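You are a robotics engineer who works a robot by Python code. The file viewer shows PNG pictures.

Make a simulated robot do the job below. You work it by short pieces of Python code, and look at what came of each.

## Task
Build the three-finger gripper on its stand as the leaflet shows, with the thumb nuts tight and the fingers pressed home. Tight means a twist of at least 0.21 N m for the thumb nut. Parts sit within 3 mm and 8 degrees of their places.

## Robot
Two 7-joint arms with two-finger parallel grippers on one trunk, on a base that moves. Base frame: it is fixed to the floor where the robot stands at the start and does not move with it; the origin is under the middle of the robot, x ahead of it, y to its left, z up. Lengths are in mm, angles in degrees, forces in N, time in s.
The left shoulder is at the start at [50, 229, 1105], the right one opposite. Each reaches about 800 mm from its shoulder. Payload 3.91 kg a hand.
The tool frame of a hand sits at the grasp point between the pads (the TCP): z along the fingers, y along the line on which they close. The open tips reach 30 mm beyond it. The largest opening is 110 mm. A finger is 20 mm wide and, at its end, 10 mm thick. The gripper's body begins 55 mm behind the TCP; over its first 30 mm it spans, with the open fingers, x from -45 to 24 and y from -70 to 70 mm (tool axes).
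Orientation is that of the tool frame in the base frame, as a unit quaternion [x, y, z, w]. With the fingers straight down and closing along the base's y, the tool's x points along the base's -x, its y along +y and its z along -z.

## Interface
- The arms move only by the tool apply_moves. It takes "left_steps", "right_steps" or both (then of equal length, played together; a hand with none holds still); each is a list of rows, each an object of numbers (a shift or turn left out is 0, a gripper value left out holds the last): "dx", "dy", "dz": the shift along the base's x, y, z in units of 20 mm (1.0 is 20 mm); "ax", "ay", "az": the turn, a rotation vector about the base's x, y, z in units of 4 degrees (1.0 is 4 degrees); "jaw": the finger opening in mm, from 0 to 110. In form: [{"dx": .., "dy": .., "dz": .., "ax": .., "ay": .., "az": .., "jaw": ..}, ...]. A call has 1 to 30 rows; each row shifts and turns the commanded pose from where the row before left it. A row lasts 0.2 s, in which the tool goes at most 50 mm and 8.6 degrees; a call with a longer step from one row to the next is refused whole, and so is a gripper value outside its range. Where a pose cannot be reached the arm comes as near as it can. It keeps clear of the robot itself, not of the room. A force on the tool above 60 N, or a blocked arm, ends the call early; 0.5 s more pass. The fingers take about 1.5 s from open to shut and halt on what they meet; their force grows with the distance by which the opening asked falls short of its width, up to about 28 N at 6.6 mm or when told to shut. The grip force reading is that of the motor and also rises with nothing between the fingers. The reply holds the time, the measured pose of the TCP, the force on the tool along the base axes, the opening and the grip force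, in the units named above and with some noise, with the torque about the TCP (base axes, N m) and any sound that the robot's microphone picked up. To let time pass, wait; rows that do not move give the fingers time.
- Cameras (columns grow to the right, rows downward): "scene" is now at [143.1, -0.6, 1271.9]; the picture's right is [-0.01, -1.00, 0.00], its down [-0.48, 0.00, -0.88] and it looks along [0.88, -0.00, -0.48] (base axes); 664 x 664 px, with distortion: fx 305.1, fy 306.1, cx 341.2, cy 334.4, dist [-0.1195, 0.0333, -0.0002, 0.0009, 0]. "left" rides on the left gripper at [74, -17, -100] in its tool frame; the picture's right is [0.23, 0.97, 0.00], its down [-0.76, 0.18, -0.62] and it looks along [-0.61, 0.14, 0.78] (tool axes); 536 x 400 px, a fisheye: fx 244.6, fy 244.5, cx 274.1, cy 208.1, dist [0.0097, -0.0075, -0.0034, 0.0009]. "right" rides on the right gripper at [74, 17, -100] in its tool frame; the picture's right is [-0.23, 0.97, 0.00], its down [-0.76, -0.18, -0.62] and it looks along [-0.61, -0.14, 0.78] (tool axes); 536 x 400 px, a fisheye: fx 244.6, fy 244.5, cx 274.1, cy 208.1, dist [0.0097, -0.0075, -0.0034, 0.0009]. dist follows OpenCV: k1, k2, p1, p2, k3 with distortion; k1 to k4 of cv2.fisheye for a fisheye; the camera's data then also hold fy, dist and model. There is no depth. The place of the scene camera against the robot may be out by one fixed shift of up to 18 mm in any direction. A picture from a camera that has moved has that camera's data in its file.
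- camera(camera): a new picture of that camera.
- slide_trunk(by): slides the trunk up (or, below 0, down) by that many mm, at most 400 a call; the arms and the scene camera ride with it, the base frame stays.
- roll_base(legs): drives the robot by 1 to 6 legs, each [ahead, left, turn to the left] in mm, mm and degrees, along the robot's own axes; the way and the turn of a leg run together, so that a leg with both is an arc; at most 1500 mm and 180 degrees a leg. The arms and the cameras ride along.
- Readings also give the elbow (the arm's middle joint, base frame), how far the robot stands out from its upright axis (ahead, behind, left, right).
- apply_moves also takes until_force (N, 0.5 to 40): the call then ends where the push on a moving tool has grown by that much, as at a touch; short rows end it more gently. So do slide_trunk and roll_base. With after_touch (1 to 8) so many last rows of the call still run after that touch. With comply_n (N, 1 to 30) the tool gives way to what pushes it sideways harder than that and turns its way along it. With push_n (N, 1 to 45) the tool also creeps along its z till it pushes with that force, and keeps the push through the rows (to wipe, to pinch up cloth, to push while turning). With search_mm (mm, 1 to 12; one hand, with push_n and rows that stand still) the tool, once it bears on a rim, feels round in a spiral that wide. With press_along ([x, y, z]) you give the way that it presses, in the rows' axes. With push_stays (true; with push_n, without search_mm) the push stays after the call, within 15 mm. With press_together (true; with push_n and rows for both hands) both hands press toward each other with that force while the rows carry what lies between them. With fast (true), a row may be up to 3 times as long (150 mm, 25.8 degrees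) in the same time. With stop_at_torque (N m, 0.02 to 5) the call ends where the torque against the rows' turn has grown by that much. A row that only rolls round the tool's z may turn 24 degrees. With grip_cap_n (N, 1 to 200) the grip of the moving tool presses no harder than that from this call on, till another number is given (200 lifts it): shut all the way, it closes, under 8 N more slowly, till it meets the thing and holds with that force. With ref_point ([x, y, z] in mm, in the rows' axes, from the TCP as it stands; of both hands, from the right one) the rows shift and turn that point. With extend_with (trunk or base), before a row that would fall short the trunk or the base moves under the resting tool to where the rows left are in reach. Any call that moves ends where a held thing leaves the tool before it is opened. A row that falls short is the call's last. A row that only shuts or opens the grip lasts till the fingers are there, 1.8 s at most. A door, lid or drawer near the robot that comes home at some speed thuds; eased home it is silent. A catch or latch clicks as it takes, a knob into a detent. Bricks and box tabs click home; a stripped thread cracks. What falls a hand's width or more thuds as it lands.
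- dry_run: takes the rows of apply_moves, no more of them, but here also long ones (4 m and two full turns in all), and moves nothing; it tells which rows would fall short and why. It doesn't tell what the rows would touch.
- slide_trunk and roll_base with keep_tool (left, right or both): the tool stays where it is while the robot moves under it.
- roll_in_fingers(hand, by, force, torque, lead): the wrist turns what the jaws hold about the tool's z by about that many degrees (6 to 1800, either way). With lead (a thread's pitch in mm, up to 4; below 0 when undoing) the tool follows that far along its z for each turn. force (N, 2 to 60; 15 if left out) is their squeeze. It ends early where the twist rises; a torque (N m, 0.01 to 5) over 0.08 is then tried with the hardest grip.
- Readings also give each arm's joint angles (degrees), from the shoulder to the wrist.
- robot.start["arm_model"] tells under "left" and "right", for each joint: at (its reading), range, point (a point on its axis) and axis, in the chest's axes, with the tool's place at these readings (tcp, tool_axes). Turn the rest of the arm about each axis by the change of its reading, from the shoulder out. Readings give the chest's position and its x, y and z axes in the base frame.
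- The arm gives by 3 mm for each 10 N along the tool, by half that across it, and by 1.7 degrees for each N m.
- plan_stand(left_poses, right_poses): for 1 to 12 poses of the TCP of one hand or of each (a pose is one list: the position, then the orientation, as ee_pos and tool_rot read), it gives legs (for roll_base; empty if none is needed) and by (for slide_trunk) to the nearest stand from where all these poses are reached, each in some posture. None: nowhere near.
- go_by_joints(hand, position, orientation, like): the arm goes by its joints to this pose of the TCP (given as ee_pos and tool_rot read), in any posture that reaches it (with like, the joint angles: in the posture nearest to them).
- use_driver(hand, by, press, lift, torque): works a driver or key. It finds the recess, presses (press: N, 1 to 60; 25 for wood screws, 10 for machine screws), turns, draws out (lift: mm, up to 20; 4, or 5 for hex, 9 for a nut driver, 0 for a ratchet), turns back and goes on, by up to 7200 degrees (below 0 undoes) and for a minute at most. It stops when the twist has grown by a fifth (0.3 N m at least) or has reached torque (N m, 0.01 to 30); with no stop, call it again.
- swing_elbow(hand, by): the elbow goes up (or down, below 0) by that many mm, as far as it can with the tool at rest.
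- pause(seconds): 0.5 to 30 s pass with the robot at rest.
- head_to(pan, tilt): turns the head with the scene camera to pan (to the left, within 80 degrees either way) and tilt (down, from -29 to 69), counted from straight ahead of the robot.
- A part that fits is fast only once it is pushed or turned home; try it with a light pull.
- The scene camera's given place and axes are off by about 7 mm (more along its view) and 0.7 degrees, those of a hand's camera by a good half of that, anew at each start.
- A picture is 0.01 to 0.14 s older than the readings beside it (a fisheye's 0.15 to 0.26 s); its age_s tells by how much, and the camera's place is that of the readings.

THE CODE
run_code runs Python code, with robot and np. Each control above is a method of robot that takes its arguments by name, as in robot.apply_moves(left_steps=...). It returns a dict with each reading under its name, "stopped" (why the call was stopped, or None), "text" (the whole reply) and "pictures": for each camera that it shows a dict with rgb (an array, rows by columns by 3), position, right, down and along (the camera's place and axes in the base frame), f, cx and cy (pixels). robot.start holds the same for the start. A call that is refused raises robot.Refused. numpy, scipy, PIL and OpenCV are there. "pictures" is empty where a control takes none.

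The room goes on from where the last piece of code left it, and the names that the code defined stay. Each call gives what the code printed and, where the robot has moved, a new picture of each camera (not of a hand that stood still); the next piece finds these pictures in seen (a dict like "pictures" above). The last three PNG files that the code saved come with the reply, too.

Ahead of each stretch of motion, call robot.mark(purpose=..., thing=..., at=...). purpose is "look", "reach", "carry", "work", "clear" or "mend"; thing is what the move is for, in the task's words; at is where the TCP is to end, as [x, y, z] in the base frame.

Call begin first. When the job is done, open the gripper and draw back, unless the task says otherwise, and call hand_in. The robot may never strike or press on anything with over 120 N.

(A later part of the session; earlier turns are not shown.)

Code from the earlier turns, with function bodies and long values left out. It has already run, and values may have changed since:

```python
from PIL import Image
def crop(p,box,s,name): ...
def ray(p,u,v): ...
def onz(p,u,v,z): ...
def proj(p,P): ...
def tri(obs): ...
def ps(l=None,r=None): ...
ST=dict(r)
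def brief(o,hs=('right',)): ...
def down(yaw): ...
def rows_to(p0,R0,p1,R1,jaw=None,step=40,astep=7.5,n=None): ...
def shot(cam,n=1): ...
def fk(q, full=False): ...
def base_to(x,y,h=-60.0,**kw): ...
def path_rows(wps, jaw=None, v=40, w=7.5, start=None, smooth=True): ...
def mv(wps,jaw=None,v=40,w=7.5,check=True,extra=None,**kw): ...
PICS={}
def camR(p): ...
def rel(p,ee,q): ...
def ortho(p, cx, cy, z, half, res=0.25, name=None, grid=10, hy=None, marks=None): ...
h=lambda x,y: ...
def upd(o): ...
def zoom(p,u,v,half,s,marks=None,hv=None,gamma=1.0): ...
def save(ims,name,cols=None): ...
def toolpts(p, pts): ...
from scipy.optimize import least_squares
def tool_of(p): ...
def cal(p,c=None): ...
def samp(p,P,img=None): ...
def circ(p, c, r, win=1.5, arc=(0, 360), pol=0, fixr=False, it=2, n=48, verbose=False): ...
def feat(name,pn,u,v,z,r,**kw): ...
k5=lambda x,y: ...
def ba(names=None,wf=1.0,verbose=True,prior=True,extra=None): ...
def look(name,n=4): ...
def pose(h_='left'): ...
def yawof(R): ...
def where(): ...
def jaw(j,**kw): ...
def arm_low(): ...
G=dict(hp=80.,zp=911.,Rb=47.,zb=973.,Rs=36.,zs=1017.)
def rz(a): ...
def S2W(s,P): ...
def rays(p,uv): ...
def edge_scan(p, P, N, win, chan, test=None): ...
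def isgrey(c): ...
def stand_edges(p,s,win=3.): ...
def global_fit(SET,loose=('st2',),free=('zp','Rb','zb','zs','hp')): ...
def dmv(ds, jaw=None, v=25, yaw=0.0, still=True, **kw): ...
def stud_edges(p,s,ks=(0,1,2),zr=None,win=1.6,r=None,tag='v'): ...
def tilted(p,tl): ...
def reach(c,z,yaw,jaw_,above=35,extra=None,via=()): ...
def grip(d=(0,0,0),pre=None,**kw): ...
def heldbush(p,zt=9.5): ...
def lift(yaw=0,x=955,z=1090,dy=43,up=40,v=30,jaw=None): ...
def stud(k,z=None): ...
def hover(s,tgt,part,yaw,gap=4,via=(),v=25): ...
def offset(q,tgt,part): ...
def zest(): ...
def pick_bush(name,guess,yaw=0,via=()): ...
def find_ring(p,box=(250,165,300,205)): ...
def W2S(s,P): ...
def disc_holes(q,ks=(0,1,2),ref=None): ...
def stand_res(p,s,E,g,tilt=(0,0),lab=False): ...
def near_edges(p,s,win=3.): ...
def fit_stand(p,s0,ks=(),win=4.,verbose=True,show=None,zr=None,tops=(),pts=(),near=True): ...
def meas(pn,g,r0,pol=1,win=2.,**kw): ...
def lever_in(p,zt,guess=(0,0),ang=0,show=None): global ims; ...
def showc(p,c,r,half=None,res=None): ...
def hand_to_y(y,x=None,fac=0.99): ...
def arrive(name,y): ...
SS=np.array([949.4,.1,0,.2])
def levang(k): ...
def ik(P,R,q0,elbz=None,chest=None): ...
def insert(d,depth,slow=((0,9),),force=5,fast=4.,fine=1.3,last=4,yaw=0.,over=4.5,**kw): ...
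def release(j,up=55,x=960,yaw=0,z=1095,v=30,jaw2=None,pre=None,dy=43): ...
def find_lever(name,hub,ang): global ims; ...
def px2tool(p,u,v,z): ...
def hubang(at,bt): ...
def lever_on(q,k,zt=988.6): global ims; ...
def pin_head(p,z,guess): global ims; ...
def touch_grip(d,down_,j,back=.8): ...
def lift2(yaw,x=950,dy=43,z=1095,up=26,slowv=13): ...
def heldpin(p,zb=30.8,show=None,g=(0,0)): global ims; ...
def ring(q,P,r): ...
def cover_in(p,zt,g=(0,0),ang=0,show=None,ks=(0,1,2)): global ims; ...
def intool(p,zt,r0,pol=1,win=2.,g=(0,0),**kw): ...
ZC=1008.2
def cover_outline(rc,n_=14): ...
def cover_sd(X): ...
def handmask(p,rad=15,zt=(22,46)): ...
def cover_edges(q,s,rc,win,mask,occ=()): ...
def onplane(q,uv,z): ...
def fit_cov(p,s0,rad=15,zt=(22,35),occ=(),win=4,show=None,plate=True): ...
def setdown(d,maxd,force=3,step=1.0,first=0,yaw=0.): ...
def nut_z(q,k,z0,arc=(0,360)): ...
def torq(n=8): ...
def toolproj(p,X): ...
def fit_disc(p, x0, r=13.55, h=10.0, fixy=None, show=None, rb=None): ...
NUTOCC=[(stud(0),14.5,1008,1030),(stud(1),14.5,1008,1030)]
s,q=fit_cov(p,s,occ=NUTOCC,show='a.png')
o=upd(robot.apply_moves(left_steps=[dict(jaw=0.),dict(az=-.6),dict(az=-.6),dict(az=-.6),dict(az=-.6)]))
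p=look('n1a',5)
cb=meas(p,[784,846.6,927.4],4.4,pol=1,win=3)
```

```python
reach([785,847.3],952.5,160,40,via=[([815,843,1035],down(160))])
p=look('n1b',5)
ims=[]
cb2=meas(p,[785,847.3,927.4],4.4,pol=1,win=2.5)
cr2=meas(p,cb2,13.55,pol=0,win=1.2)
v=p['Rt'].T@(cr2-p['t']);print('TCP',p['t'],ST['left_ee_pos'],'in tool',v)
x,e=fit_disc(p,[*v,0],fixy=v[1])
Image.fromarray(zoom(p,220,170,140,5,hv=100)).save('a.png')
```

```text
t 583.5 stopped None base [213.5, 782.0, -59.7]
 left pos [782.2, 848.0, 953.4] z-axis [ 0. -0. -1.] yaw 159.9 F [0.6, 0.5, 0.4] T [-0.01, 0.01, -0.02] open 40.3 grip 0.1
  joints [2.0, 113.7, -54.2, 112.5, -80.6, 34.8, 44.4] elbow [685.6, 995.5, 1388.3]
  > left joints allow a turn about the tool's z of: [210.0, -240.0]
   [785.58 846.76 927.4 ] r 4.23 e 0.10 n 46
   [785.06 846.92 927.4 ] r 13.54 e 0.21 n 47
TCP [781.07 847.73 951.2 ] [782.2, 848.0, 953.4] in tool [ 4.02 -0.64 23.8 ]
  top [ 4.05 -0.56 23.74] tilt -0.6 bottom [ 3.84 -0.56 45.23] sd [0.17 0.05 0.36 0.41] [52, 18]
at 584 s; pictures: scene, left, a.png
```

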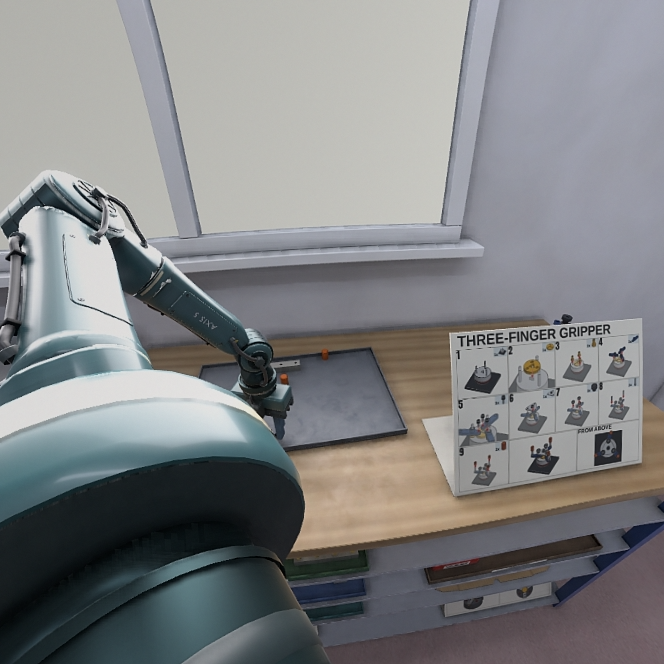

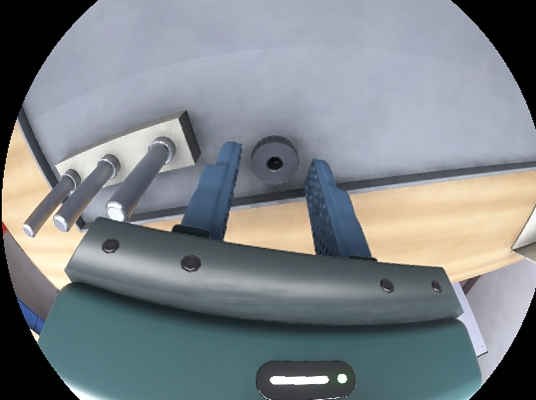

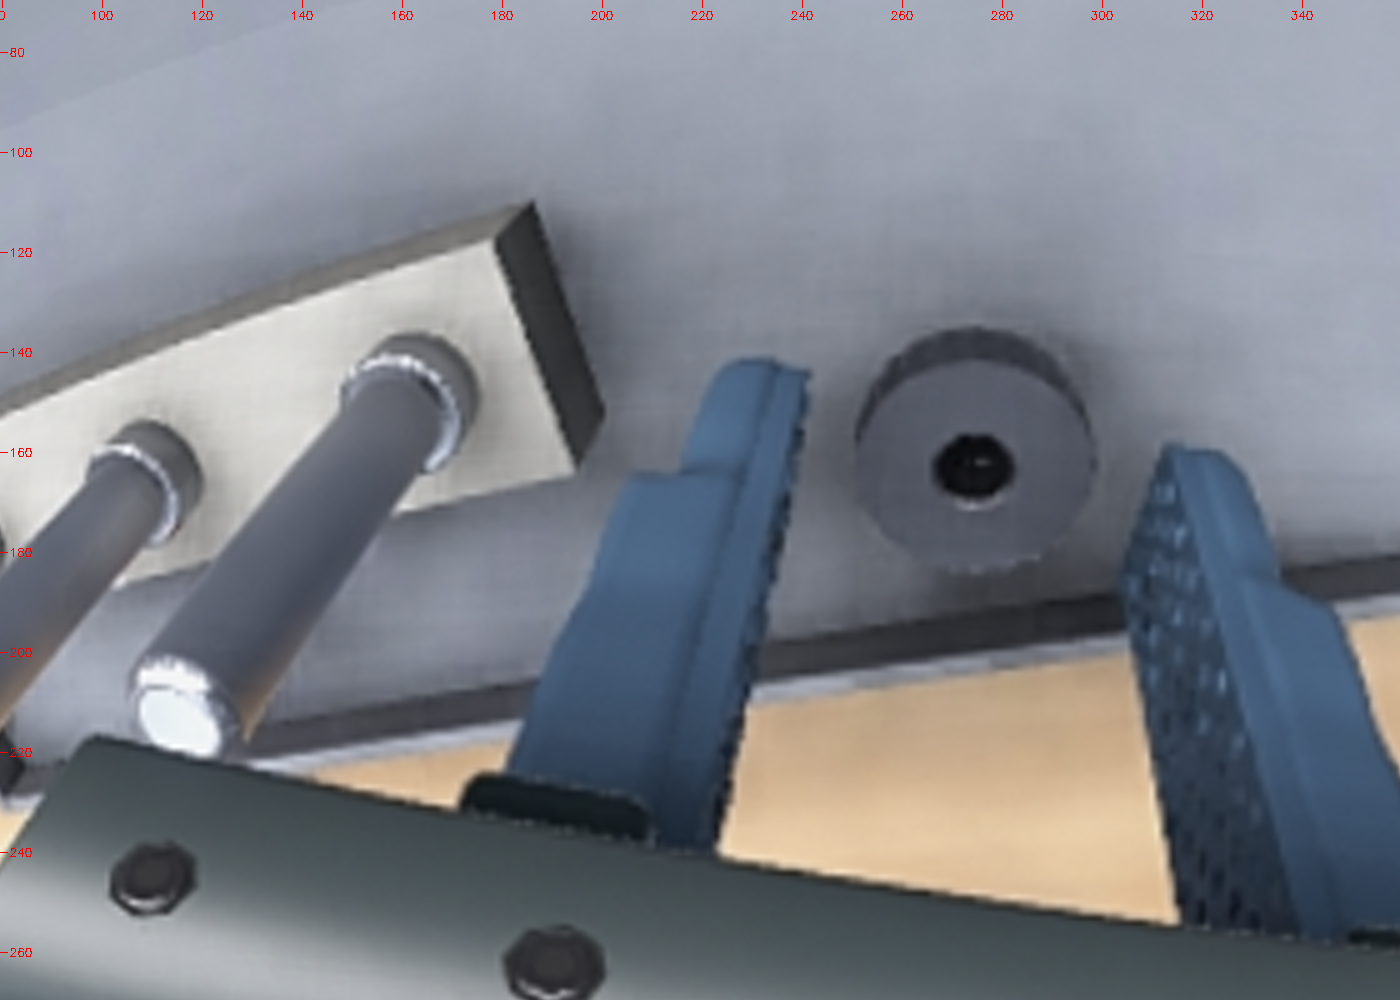

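```python
dv=p['Rt']@np.array([3.9,-.6,0]);grip([dv[0],dv[1],-1.4])
robot.pause(seconds=.5)
p0=look('n1g',4);fit_disc(p0,[0,0,22.4,0])
robot.mark(purpose='carry',thing='thumb nut',at=[931,-31,1058])
t,R=pose();bx,by,bh=ST['robot x, y, heading']
r1=[dict(dz=.2),dict(dz=.45),dict(dz=.85)]
r2=path_rows([(t+[12,-5,70],None),([925,by+40,1100],down(170))],v=30,start=(t+[0,0,30],R))
print(robot.dry_run(left_steps=r1+r2)['text'])
o=upd(robot.apply_moves(left_steps=r1+r2));brief(o,('left',))
assert o['stopped'] is None and ST['left_opening']>20
p1=look('n1h',4);x,e=fit_disc(p1,[0,0,23,0])
Image.fromarray(zoom(p1,274,165,32,10,e,gamma=.6)).save('b.png')
```

```text
t 584.2 stopped None base [213.5, 782.0, -59.7]
 left pos [787.4, 846.2, 952.8] z-axis [ 0. -0. -1.] yaw 159.9 F [-0.4, 0.0, -0.3] T [0.0, -0.01, 0.0] open 26.8 grip 28.1
  joints [2.1, 113.0, -53.9, 111.4, -79.9, 35.5, 43.4] elbow [691.7, 997.3, 1383.2]
  > left joints allow a turn about the tool's z of: [210.0, -240.0]
  top [-0.32 -0.04 22.83] tilt 0.0 bottom [-0.31 -0.04 44.33] sd [0.18 0.06 0.35 0.38] [43, 18]
every row is in reach
t 587.5 stopped None base [213.5, 782.0, -59.7]
 left pos [928.9, 820.8, 1100.1] z-axis [ 0. -0. -1.] yaw 170.1 F [0.0, 0.2, -0.8] T [-0.02, 0.01, 0.0] open 26.8 grip 28.0
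  joints [-0.1, 112.1, -26.7, 79.9, -61.9, 69.5, 29.1] elbow [695.4, 987.8, 1385.7]
  > left joints allow a turn about the tool's z of: [200.0, -180.0]
  top [-0.23 -0.08 22.73] tilt 0.2 bottom [-0.16 -0.08 44.23] sd [0.17 0.05 0.31 0.36] [52, 18]
at 587 s; pictures: scene, left, b.png
```

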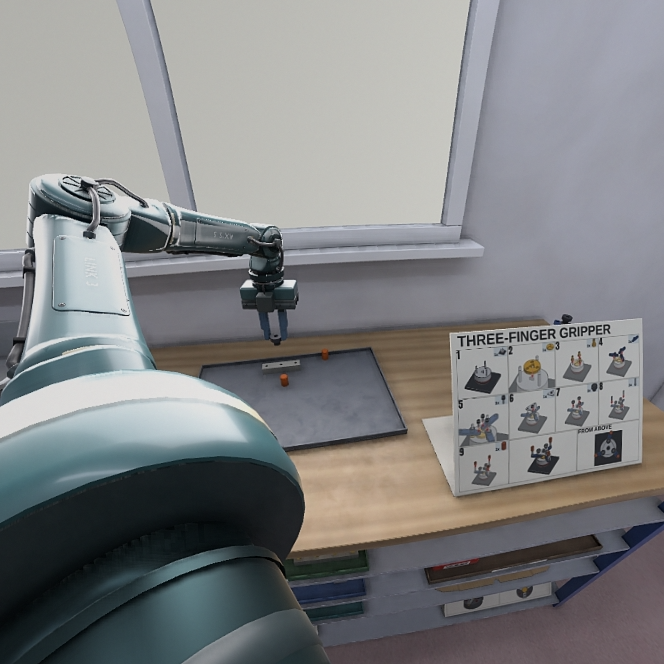

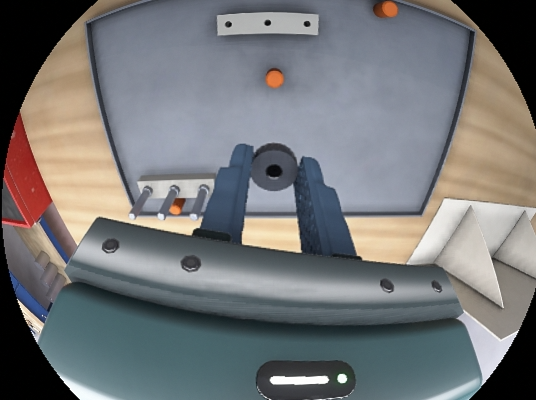

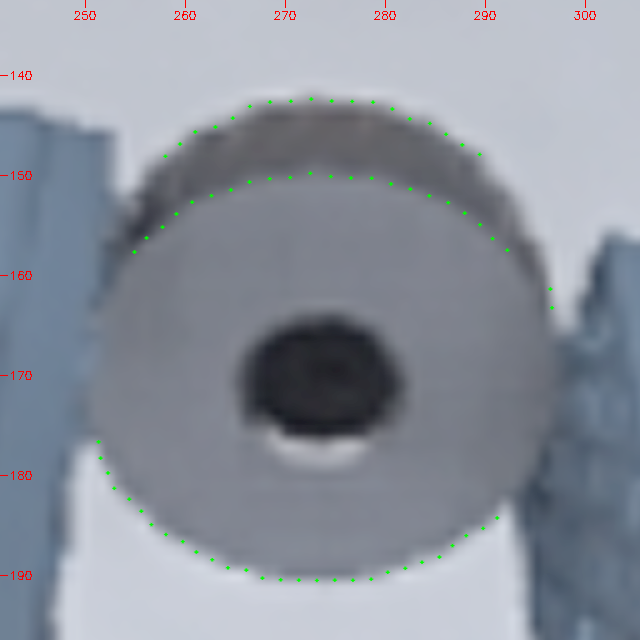

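```python
hand_to_y(-31,x=218)
robot.pause(seconds=.5)
p=look('n1s',5)
x,e=fit_disc(p,[-.2,0,22.8,0])
assert abs(x[2]-22.8)<1.5
PART=np.array([-0.25,0,44.4])
s,q=fit_cov(p,SS,occ=NUTOCC,win=5)
hover(s,stud(2),PART,170,gap=4)
p=look('n1t',6)
s,q=fit_cov(p,s,occ=NUTOCC,show='a.png')
x,e=fit_disc(p,[-.2,0,22.8,0]);d=offset(q,stud(2),PART)
ims=[]
for k in (0,1):
    c=meas(q,S2W(s,stud(k,1029.7))[0],13.7,pol=0,win=1.2);print(W2S(s,c)-stud(k,1029.7))
save(ims,'b.png')
```

```text
arm centre line to leaflet top edge 191 shoulder [ 435.87  854.38 1278.48] elbow [ 695.59  986.08 1386.72] wrist [ 927.9   820.35 1291.97]
t 592.0 stopped None base [226.2, -53.3, -58.9]
 left pos [942.9, -9.4, 1100.4] z-axis [ 0. -0. -1.] yaw 170.5 F [0.0, 0.6, -0.7] T [0.02, 0.01, -0.01] open 26.8 grip 27.9
  joints [-0.1, 112.1, -26.7, 80.0, -61.9, 69.4, 29.2] elbow [707.2, 156.0, 1384.3]
  top [-0.21 -0.1  22.58] tilt 0.6 bottom [ 0.02 -0.1  44.08] sd [0.18 0.05 0.34 0.38] [52, 18]
  stand [948.21  -0.25   0.32   0.15] sd [0.45 0.37 0.38 0.15] tilt [-0.24 -0.02] n 25 res 0.09 {'p1': 38, 'p3': 41}
t 593.8 stopped None base [226.2, -53.7, -58.9]
 left pos [930.1, -33.5, 1067.9] z-axis [ 0. -0. -1.] yaw 170.0 F [0.2, -0.4, -0.6] T [-0.01, 0.01, -0.03] open 26.8 grip 27.7
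  joints [-6.1, 109.5, -21.8, 82.9, -65.2, 66.0, 34.0] elbow [717.4, 147.5, 1370.5]
  > left joints allow a turn about the tool's z of: [210.0, -180.0]
  stand [949.56  -0.96  -0.86   0.08] sd [0.58 0.31 0.33 0.14] tilt [-0.45 -0.37] n 23 res 0.14 {'p0': 17, 'p1': 36, 'p3': 35}
  top [-0.09 -0.13 22.36] tilt 0.6 bottom [ 0.14 -0.13 43.86] sd [0.19 0.05 0.35 0.38] [51, 18]
  offset to target [ 1.49  0.32 -5.52] tool yaw rel 169.90 lean [ 0.56 -0.71]
   [ 985.01   -0.06 1028.84] r 13.58 e 0.13 n 47
[[-0.55  0.85  0.  ]]
   [ 931.38   30.85 1028.84] r 13.53 e 0.12 n 45
[[-0.14  0.66  0.  ]]
at 594 s; pictures: scene, right, left, a.png, b.png
```

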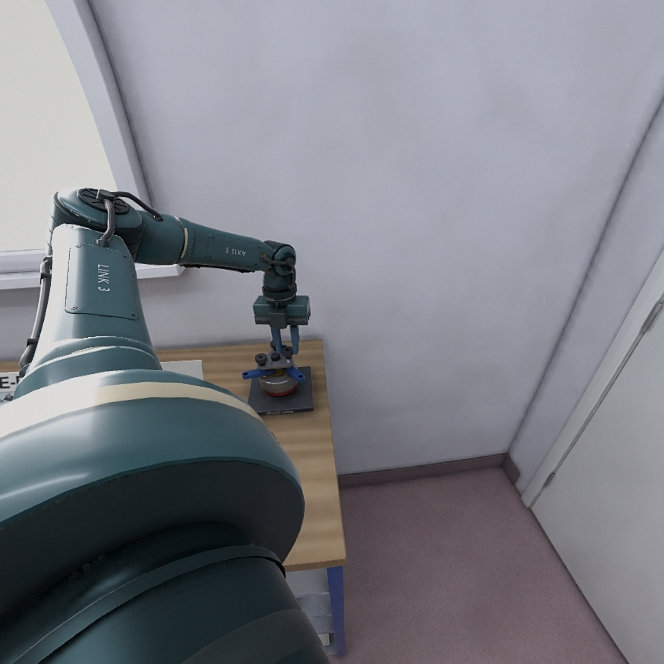

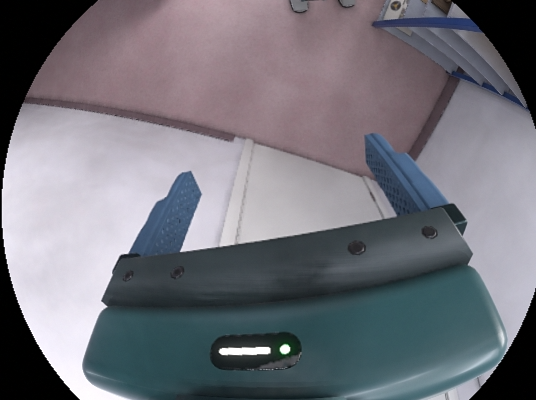

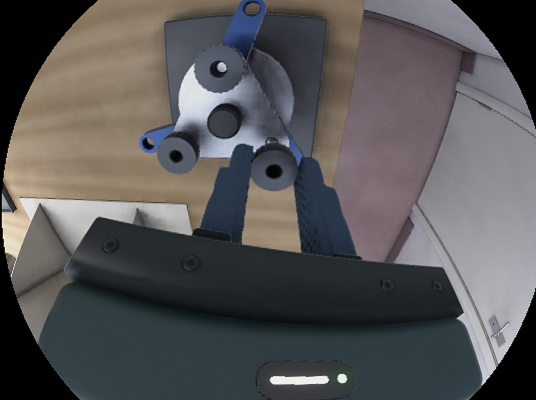

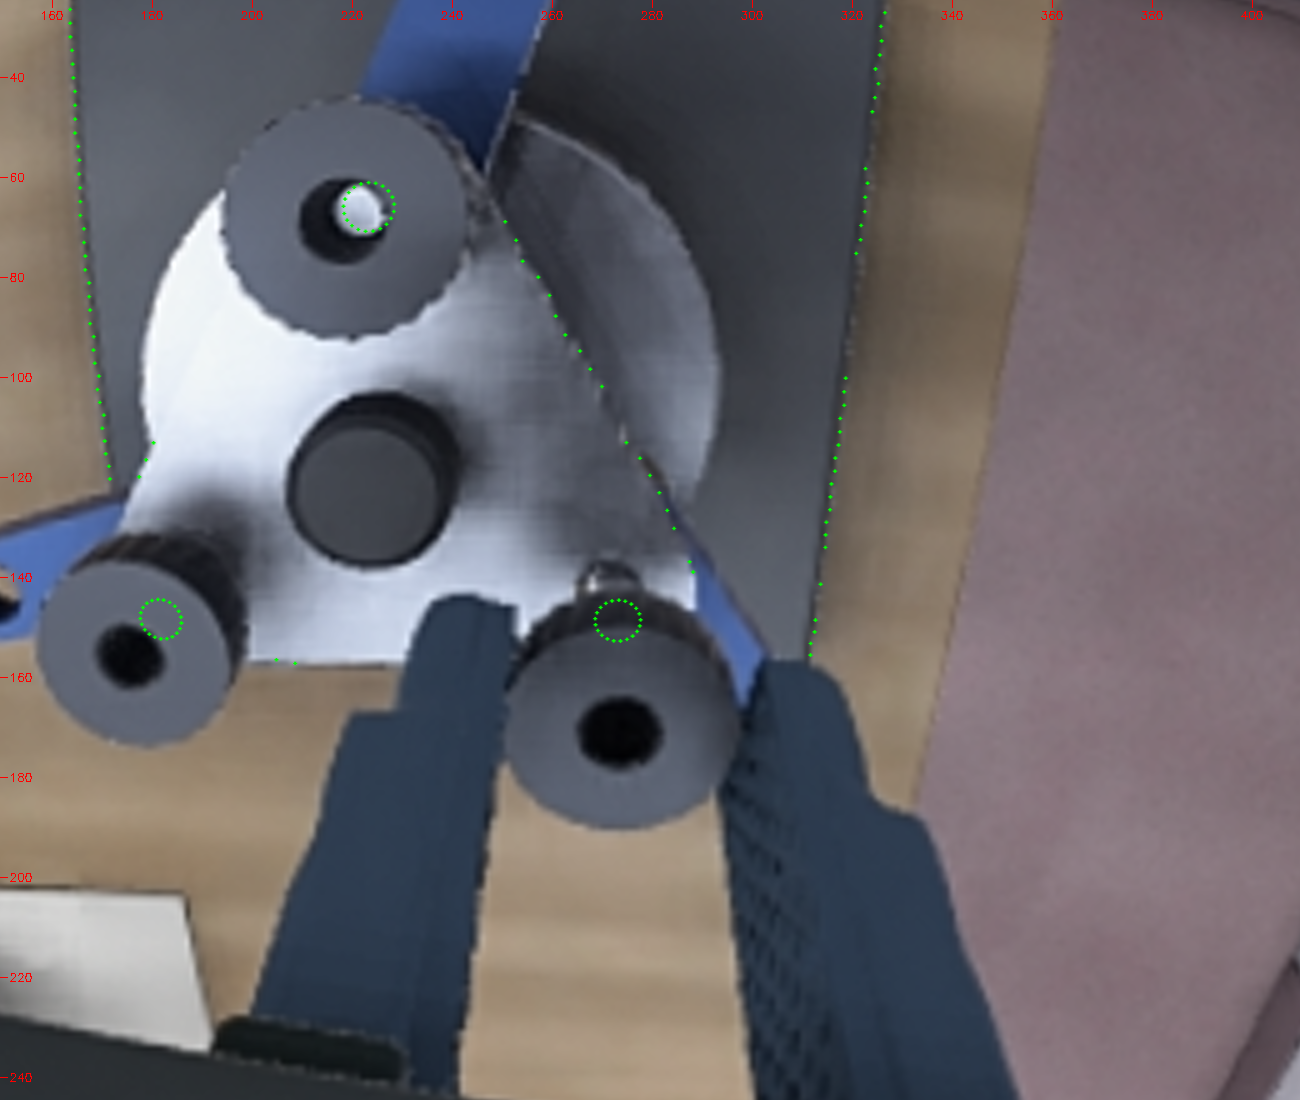

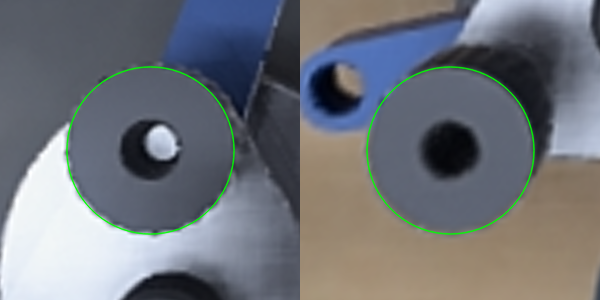

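```python
ZN=1029.7
def fit_nuts(p,s0,ks=(0,1,2),show=None,win=3,extra=None,ts=.12):
    s=np.array(s0,float)[:4];tl=np.zeros(2);m=handmask(p,0)
    for w in (win,1.2):
        q=tilted(p,tl)
        E={k:v for k,v in stand_edges(q,s,max(w,2)).items() if k[0]=='p'}
        E.update(near_edges(q,s,max(w,2)))
        C={}
        for k in ks:
            c0=S2W(s,stud(k,ZN))[0]
            c,r,e,n=circ(q,c0,4.5,win=w,pol=1);c2,r2,e2,n2=circ(q,c,13.6,win=1.2)
            if abs(r2-13.6)<.35 and e2<.22 and n2>36 and np.linalg.norm(c2-c)<.9: C[k]=proj(q,c2*.7+c*.3)
            elif abs(r-4.5)<.5 and e<.2 and n>40: C[k]=proj(q,c)
        def f_(x):
            qq=tilted(p,x[4:]);r=[]
            for k,uv in C.items():
                X=onz(qq,*uv[0],ZN+x[2]);r.append((X-S2W(x[:4],stud(k,ZN))[0])[:2]/.12)
            r+=[v*.4 for v in stand_res(p,x[:4],E,G,x[4:],True).values()]
            return np.concatenate(r+[[x[2]/.9,x[4]/ts,x[5]/ts,(x[3]-.12)/.2]])
        o=least_squares(f_,np.concatenate([s,tl]),loss='soft_l1');s=o.x[:4];tl=o.x[4:]
    sd=np.sqrt(np.diag(np.linalg.inv(o.jac.T@o.jac)))
    print('  stand',s,'sd',sd[:4],'tilt',tl,'nuts',list(C),'res',o.fun[:2*len(C)]*.12,{k:len(v) for k,v in E.items()})
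    q=tilted(p,tl);q['s']=s
    if show:
        mk=np.concatenate(list(E.values())+[ring(q,stud(k,ZN),13.6) for k in ks]+([] if extra is None else [ring(q,np.array(P),r) for P,r in extra]))
        Image.fromarray(zoom(p,274,135,140,5,mk,hv=120)).save(show)
    return s,q
for nm in ('n2z','n1s','n1t'):
    s,q=fit_nuts(PICS[nm],SS,(0,1),show='a.png',extra=[(stud(2),3),(stud(2,ZC),4.3)])
    offset(q,stud(2),PART)
    if nm!='n1t':
        c=meas(q,S2W(s,stud(2,1018.4))[0],3.,pol=0,win=1.);print(W2S(s,c)-stud(2,1018.4))
d=offset(q,stud(2),PART)
```

```text
stand [949.33   0.31  -0.66   0.2 ] sd [0.31 0.18 0.21 0.1 ] tilt [ 0.06 -0.14] nuts [0, 1] res [ 0.06  0.03 -0.01 -0.  ] {'p0': 25, 'p1': 39, 'p3': 33}
  offset to target [  1.82 -62.37  10.28] tool yaw rel 170.78 lean [-0.67 -0.48]
   [ 931.05  -31.11 1017.74] r 3.13 e 0.12 n 47
[[-0.39 -0.18  0.  ]]
  stand [948.46   0.63  -0.01   0.11] sd [0.37 0.24 0.34 0.11] tilt [-0.08  0.01] nuts [0, 1] res [-0.04  0.01  0.04 -0.04] {'p1': 37, 'p3': 39}
  offset to target [-10.34 -21.54 -37.12] tool yaw rel 170.45 lean [ 0.23 -0.22]
   [ 930.38  -30.72 1018.39] r 2.62 e 0.11 n 42
[[-0.13 -0.14  0.  ]]
  stand [948.3    0.77  -0.45   0.11] sd [0.3  0.26 0.28 0.11] tilt [-0.08 -0.  ] nuts [0, 1] res [-0.09 -0.09  0.1   0.04] {'p0': 8, 'p1': 36, 'p3': 33}
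  offset to target [ 1.16  1.13 -5.52] tool yaw rel 169.87 lean [ 0.19 -0.34]
  offset to target [ 1.16  1.13 -5.52] tool yaw rel 169.87 lean [ 0.19 -0.34]
at 594 s; pictures: a.png
```

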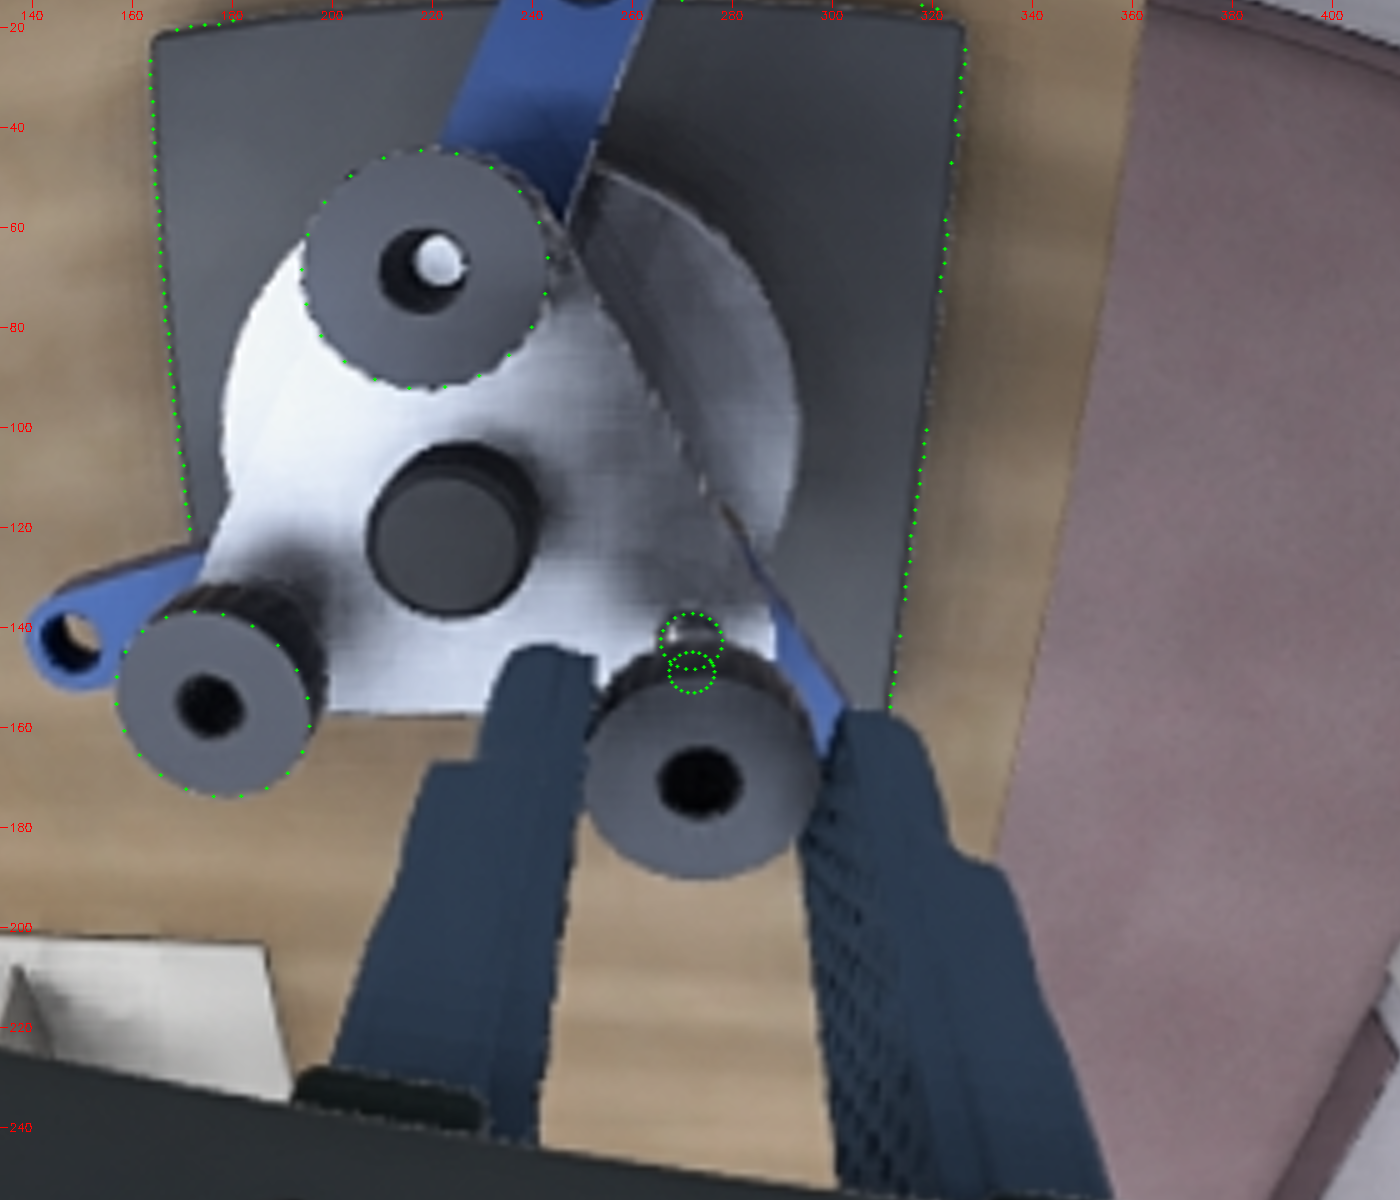

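```python
setdown([d[0]-.2,d[1]-.15],15,force=4,step=1.1,first=1.5)
o=upd(robot.pause(seconds=.5));print(o['left_mean force'],o['left_torque'])
p=look('n1u',5)
s,q=fit_nuts(p,s,(0,1))
x,e=fit_disc(p,[-.2,0,22.8,0]);d=offset(q,stud(2),[x[0],0,x[2]+21.6])
```

```text
t 596.4 stopped stopped in row 11 (left hand): the force on the tool changed by as much as was asked; the commanded pose now lies on the row's line, as far along as the tool got base [226.2, -53.7, -58.9]
 left pos [933.2, -31.9, 1059.5] z-axis [ 0. -0. -1.] yaw 170.0 F [-0.2, -0.8, 0.2] T [-0.02, 0.01, 0.0] open 26.8 grip 28.0
  joints [-7.3, 108.4, -21.1, 82.3, -66.0, 65.4, 33.9] elbow [719.2, 149.2, 1364.7]
  > left joints allow a turn about the tool's z of: [210.0, -180.0]
  > stopped in row 11 (left hand): the force on the tool changed by as much as was asked; the commanded pose now lies on the row's line, as far along as the tool got
[0.0, -1.5, -0.51] [-0.02, -0.01, 0.01]
  stand [948.84   0.38  -0.04   0.2 ] sd [0.26 0.25 0.23 0.11] tilt [-0.06  0.01] nuts [0, 1] res [-0.03 -0.11  0.02  0.07] {'p0': 13, 'p1': 37, 'p3': 32}
  top [-0.09 -0.06 22.74] tilt 0.2 bottom [-0.02 -0.06 44.24] sd [0.2  0.05 0.37 0.4 ] [51, 18]
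  offset to target [-0.55  0.22  4.05] tool yaw rel 169.86 lean [ 0.2  -0.37]
at 597 s; pictures: scene, left
```

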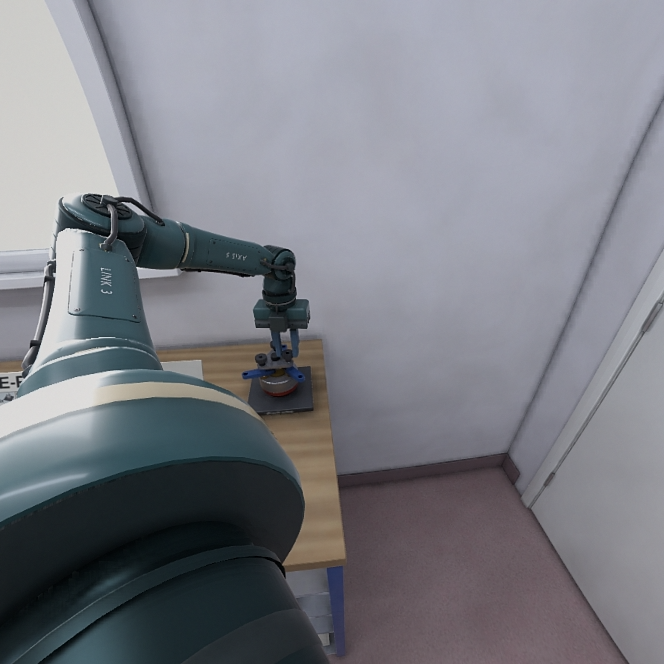

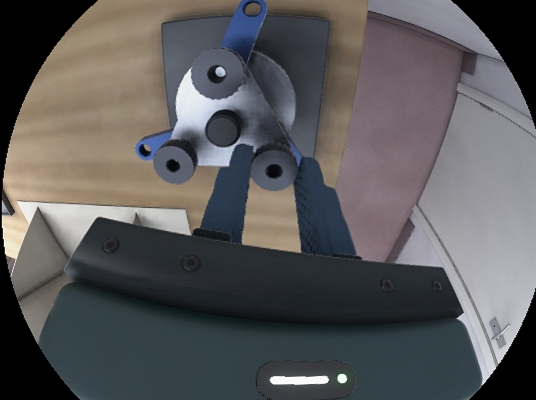

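```python
robot.mark(purpose='work',thing='thumb nut',at=[931,-31,1053])
o=upd(robot.roll_in_fingers(hand='left',by=1800,force=26,torque=0.3,lead=1.25));brief(o,('left',));RO=o
o=upd(robot.pause(seconds=.5))
p=look('n1w',5)
s,q=fit_nuts(p,s,(0,1),show='a.png');d=offset(q,stud(2),[0,0,30])
ims=[];nut_z(q,2,1031.)
```

```text
t 663.8 stopped None base [226.2, -53.7, -58.9]
 left pos [931.8, -30.7, 1052.4] z-axis [-0.   -0.01 -1.  ] yaw -20.4 F [-0.8, -0.5, -0.8] T [0.0, 0.0, -0.03] open 41.9 grip 0.1
  joints [11.8, 98.2, -27.9, 82.1, -79.1, 75.1, -153.5] elbow [720.2, 170.7, 1318.6]
  > fingers rolled: 1270.0
  > strokes: 8
  stand [949.75   0.28  -1.72   0.21] sd [0.33 0.3  0.3  0.12] tilt [0.   0.06] nuts [1] res [-0.06  0.  ] {'p0': 20, 'p1': 21, 'p3': 25, 'n2': 49}
  offset to target [ 0.09  0.16 -4.17] tool yaw rel -20.59 lean [-0.05 -0.57]
   [ 931.48  -31.01 1029.28] r 13.43 e 0.14 n 46
   [ 931.19  -30.62 1029.28] r 4.37 e 0.13 n 48
   nut top by rim [  -0.01   -0.09 1030.36] by bore [   0.03    0.25 1029.78]
at 664 s; pictures: scene, left, a.png
```

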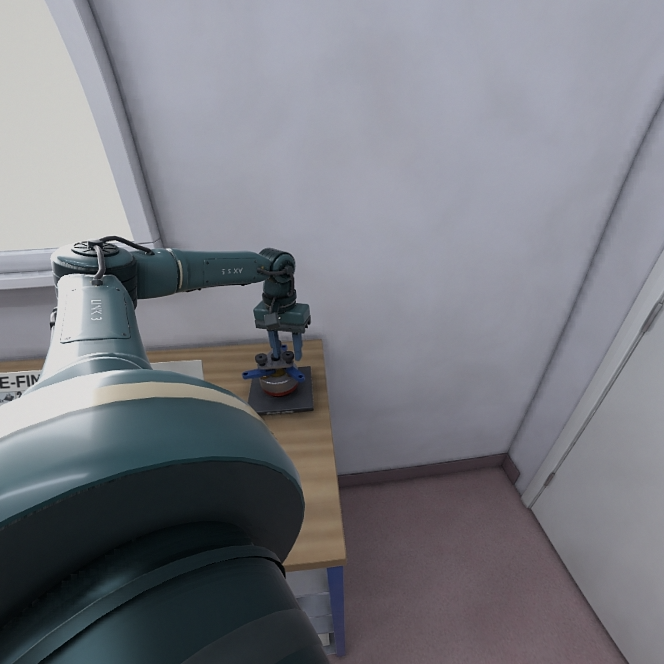

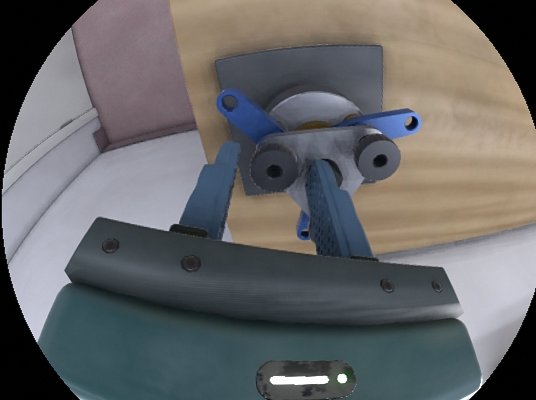

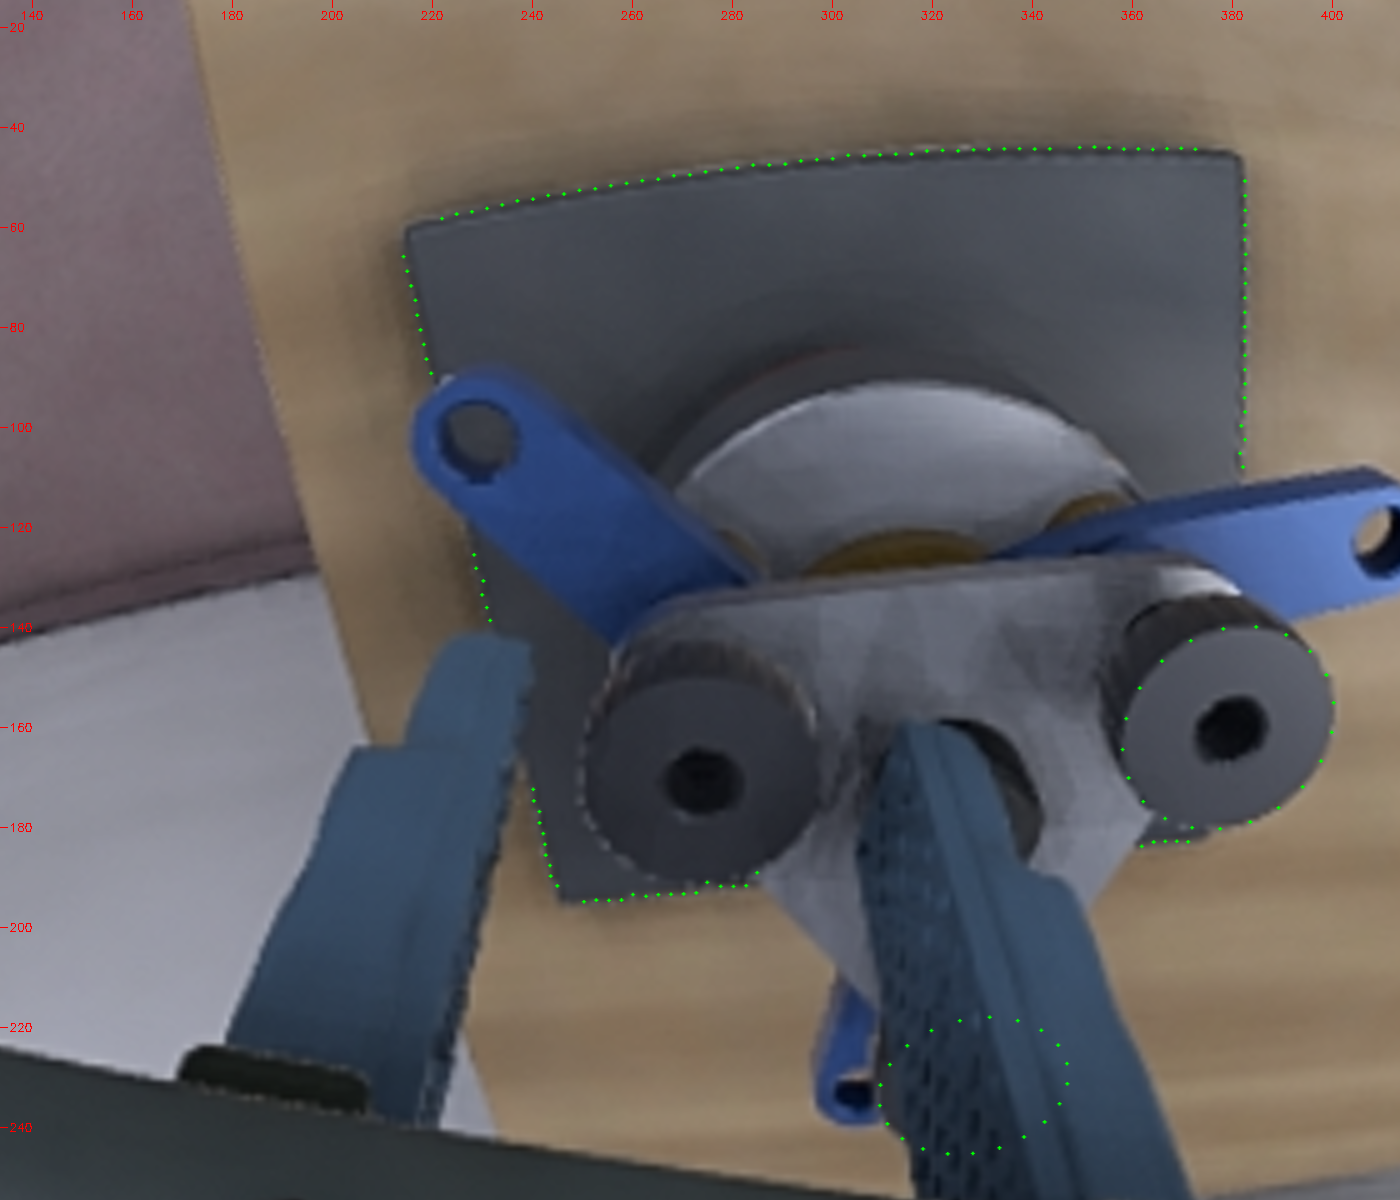

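```python
o=upd(robot.roll_in_fingers(hand='left',by=720,force=28,torque=0.3,lead=0.5));brief(o,('left',));RO=o
o=upd(robot.pause(seconds=.5))
p=look('n1x',5)
s,q=fit_nuts(p,s,(0,1),show='a.png');d=offset(q,stud(2),[0,0,30])
ims=[];nut_z(q,2,1030.)
```

```text
t 697.0 stopped the twist at the wrist rose to the torque asked for base [226.2, -53.7, -58.9]
 left pos [931.5, -30.0, 1052.0] z-axis [-0.01 -0.01 -1.  ] yaw 100.6 F [0.6, 0.0, 0.2] T [0.0, -0.02, 0.04] open 41.3 grip 0.1
  joints [6.1, 98.9, -23.6, 81.5, -77.7, 74.5, -32.8] elbow [720.9, 165.3, 1317.5]
  > fingers rolled: 232.0
  > strokes: 4
  > stopped: the twist at the wrist rose to the torque asked for
  stand [949.85  -0.22   0.32   0.11] sd [0.28 0.43 0.39 0.12] tilt [-0.04  0.06] nuts [0] res [-0.03 -0.01] {'p0': 33, 'p1': 5, 'p2': 29}
  offset to target [ 0.17 -0.19 -3.13] tool yaw rel 100.58 lean [-0.5  -0.27]
   [ 932.03  -31.69 1030.32] r 13.51 e 0.14 n 45
   [ 931.88  -31.52 1030.32] r 4.73 e 0.12 n 48
   nut top by rim [  -0.     -0.   1029.51] by bore [  -0.07   -0.03 1029.88]
at 698 s; pictures: scene, left, a.png
```

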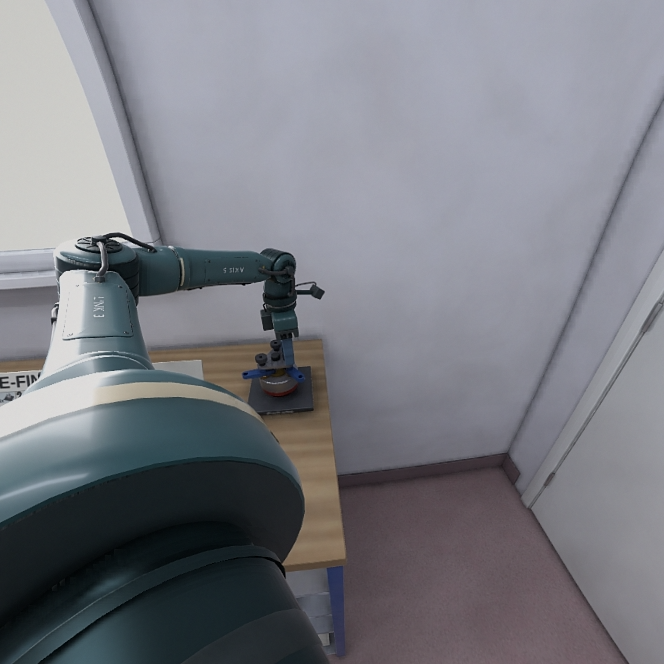

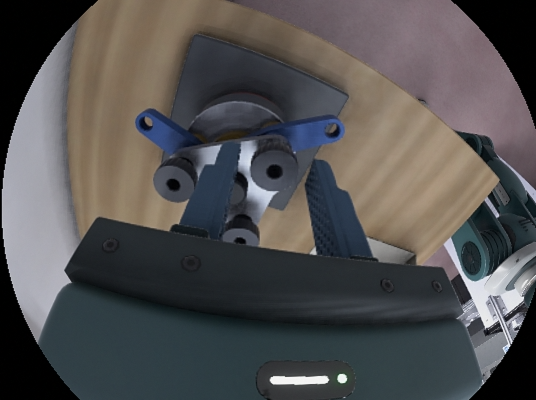

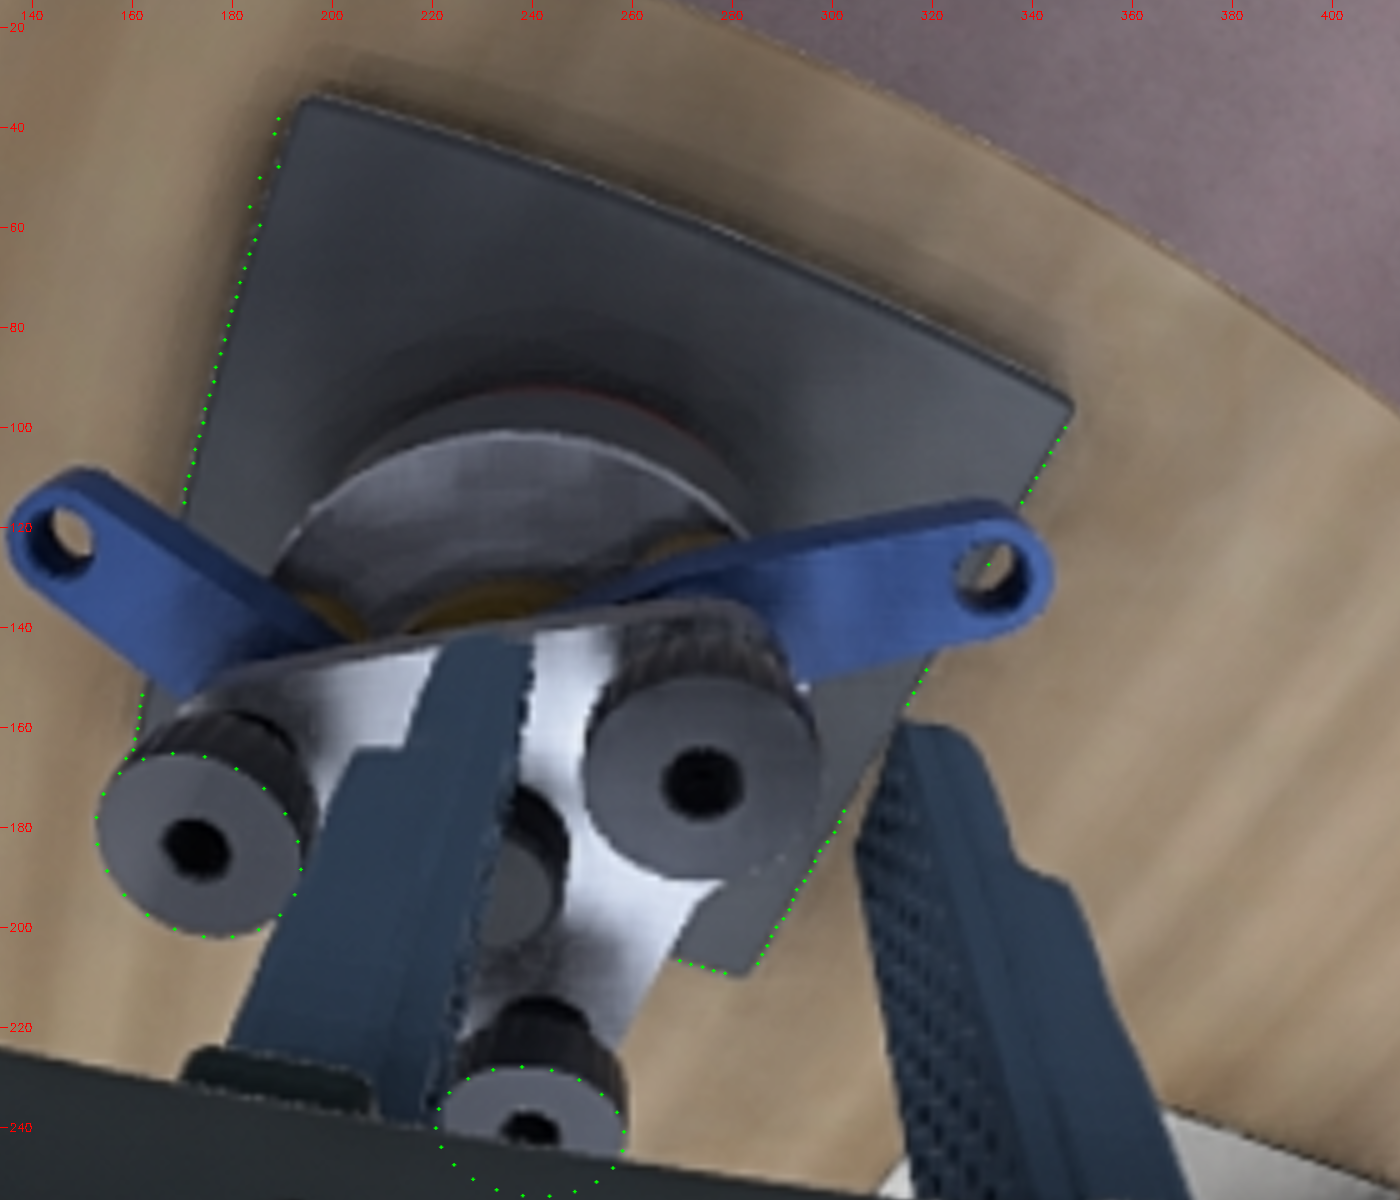

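```python
a=PICS['n1b'];b=PICS['n1h']
save([zoom(a,110,170,90,6,hv=70,gamma=.8),zoom(b,175,197,45,12,hv=35,gamma=.8)],'a.png',1)
for nm in PICS:
    p_=PICS[nm]
    if 't' in p_ and p_['t'][1]>700: print(nm,p_['t'].round(0),round(yawof(p_['Rt'])),proj(p_,[802,959,950])[0].round(0))
```

```text
disc2 [1010. 1021.  936.] 87 [556. 185.]
disc3 [1010. 1020.  936.] 87 [556. 185.]
tray1 [ 969.  904. 1092.] 0 [372. -26.]
b1a [ 979.  904. 1090.] 1 [378. -33.]
b1ag [987. 914. 944.] 0 [465. -96.]
b1ah [987. 913. 945.] 0 [465. -94.]
b1i [ 947.  897. 1093.] 0 [375.  -5.]
b2a [ 928.  977. 1091.] 0 [285. -16.]
b2ag [838. 998. 945.] 0 [198. 114.]
b2ah [837. 996. 945.] 0 [202. 116.]
b2i [ 946.  979. 1091.] 0 [287. -34.]
l3i [ 934.  708. 1096.] 101 [284. 278.]
l1g [930. 911. 948.] 113 [362. 305.]
l1i [ 926.  894. 1095.] -141 [153. 141.]
p1g [1018.  791.  974.] 101 [369. 329.]
p1h [1021.  789.  955.] 101 [373. 341.]
p1i [ 951.  767. 1098.] 101 [311. 260.]
p2g [1015.  832.  972.] 41 [543. 164.]
p2i [ 965.  830. 1093.] 41 [445. 132.]
p3g [1017.  871.  971.] 0 [493. -68.]
p3i [ 954.  849. 1097.] -16 [381. -29.]
cg [860. 762. 956.] 56 [392. 313.]
ch [859. 762. 945.] 56 [393. 324.]
ci [ 967.  746. 1094.] 0 [484.  47.]
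n1a [ 916.  827. 1098.] 160 [188. 209.]
n1b [781. 848. 951.] 160 [ 86. 188.]
n1g [785. 847. 951.] 160 [ 88. 193.]
n1h [ 927.  821. 1100.] 170 [167. 202.]
at 698 s; pictures: a.png
```

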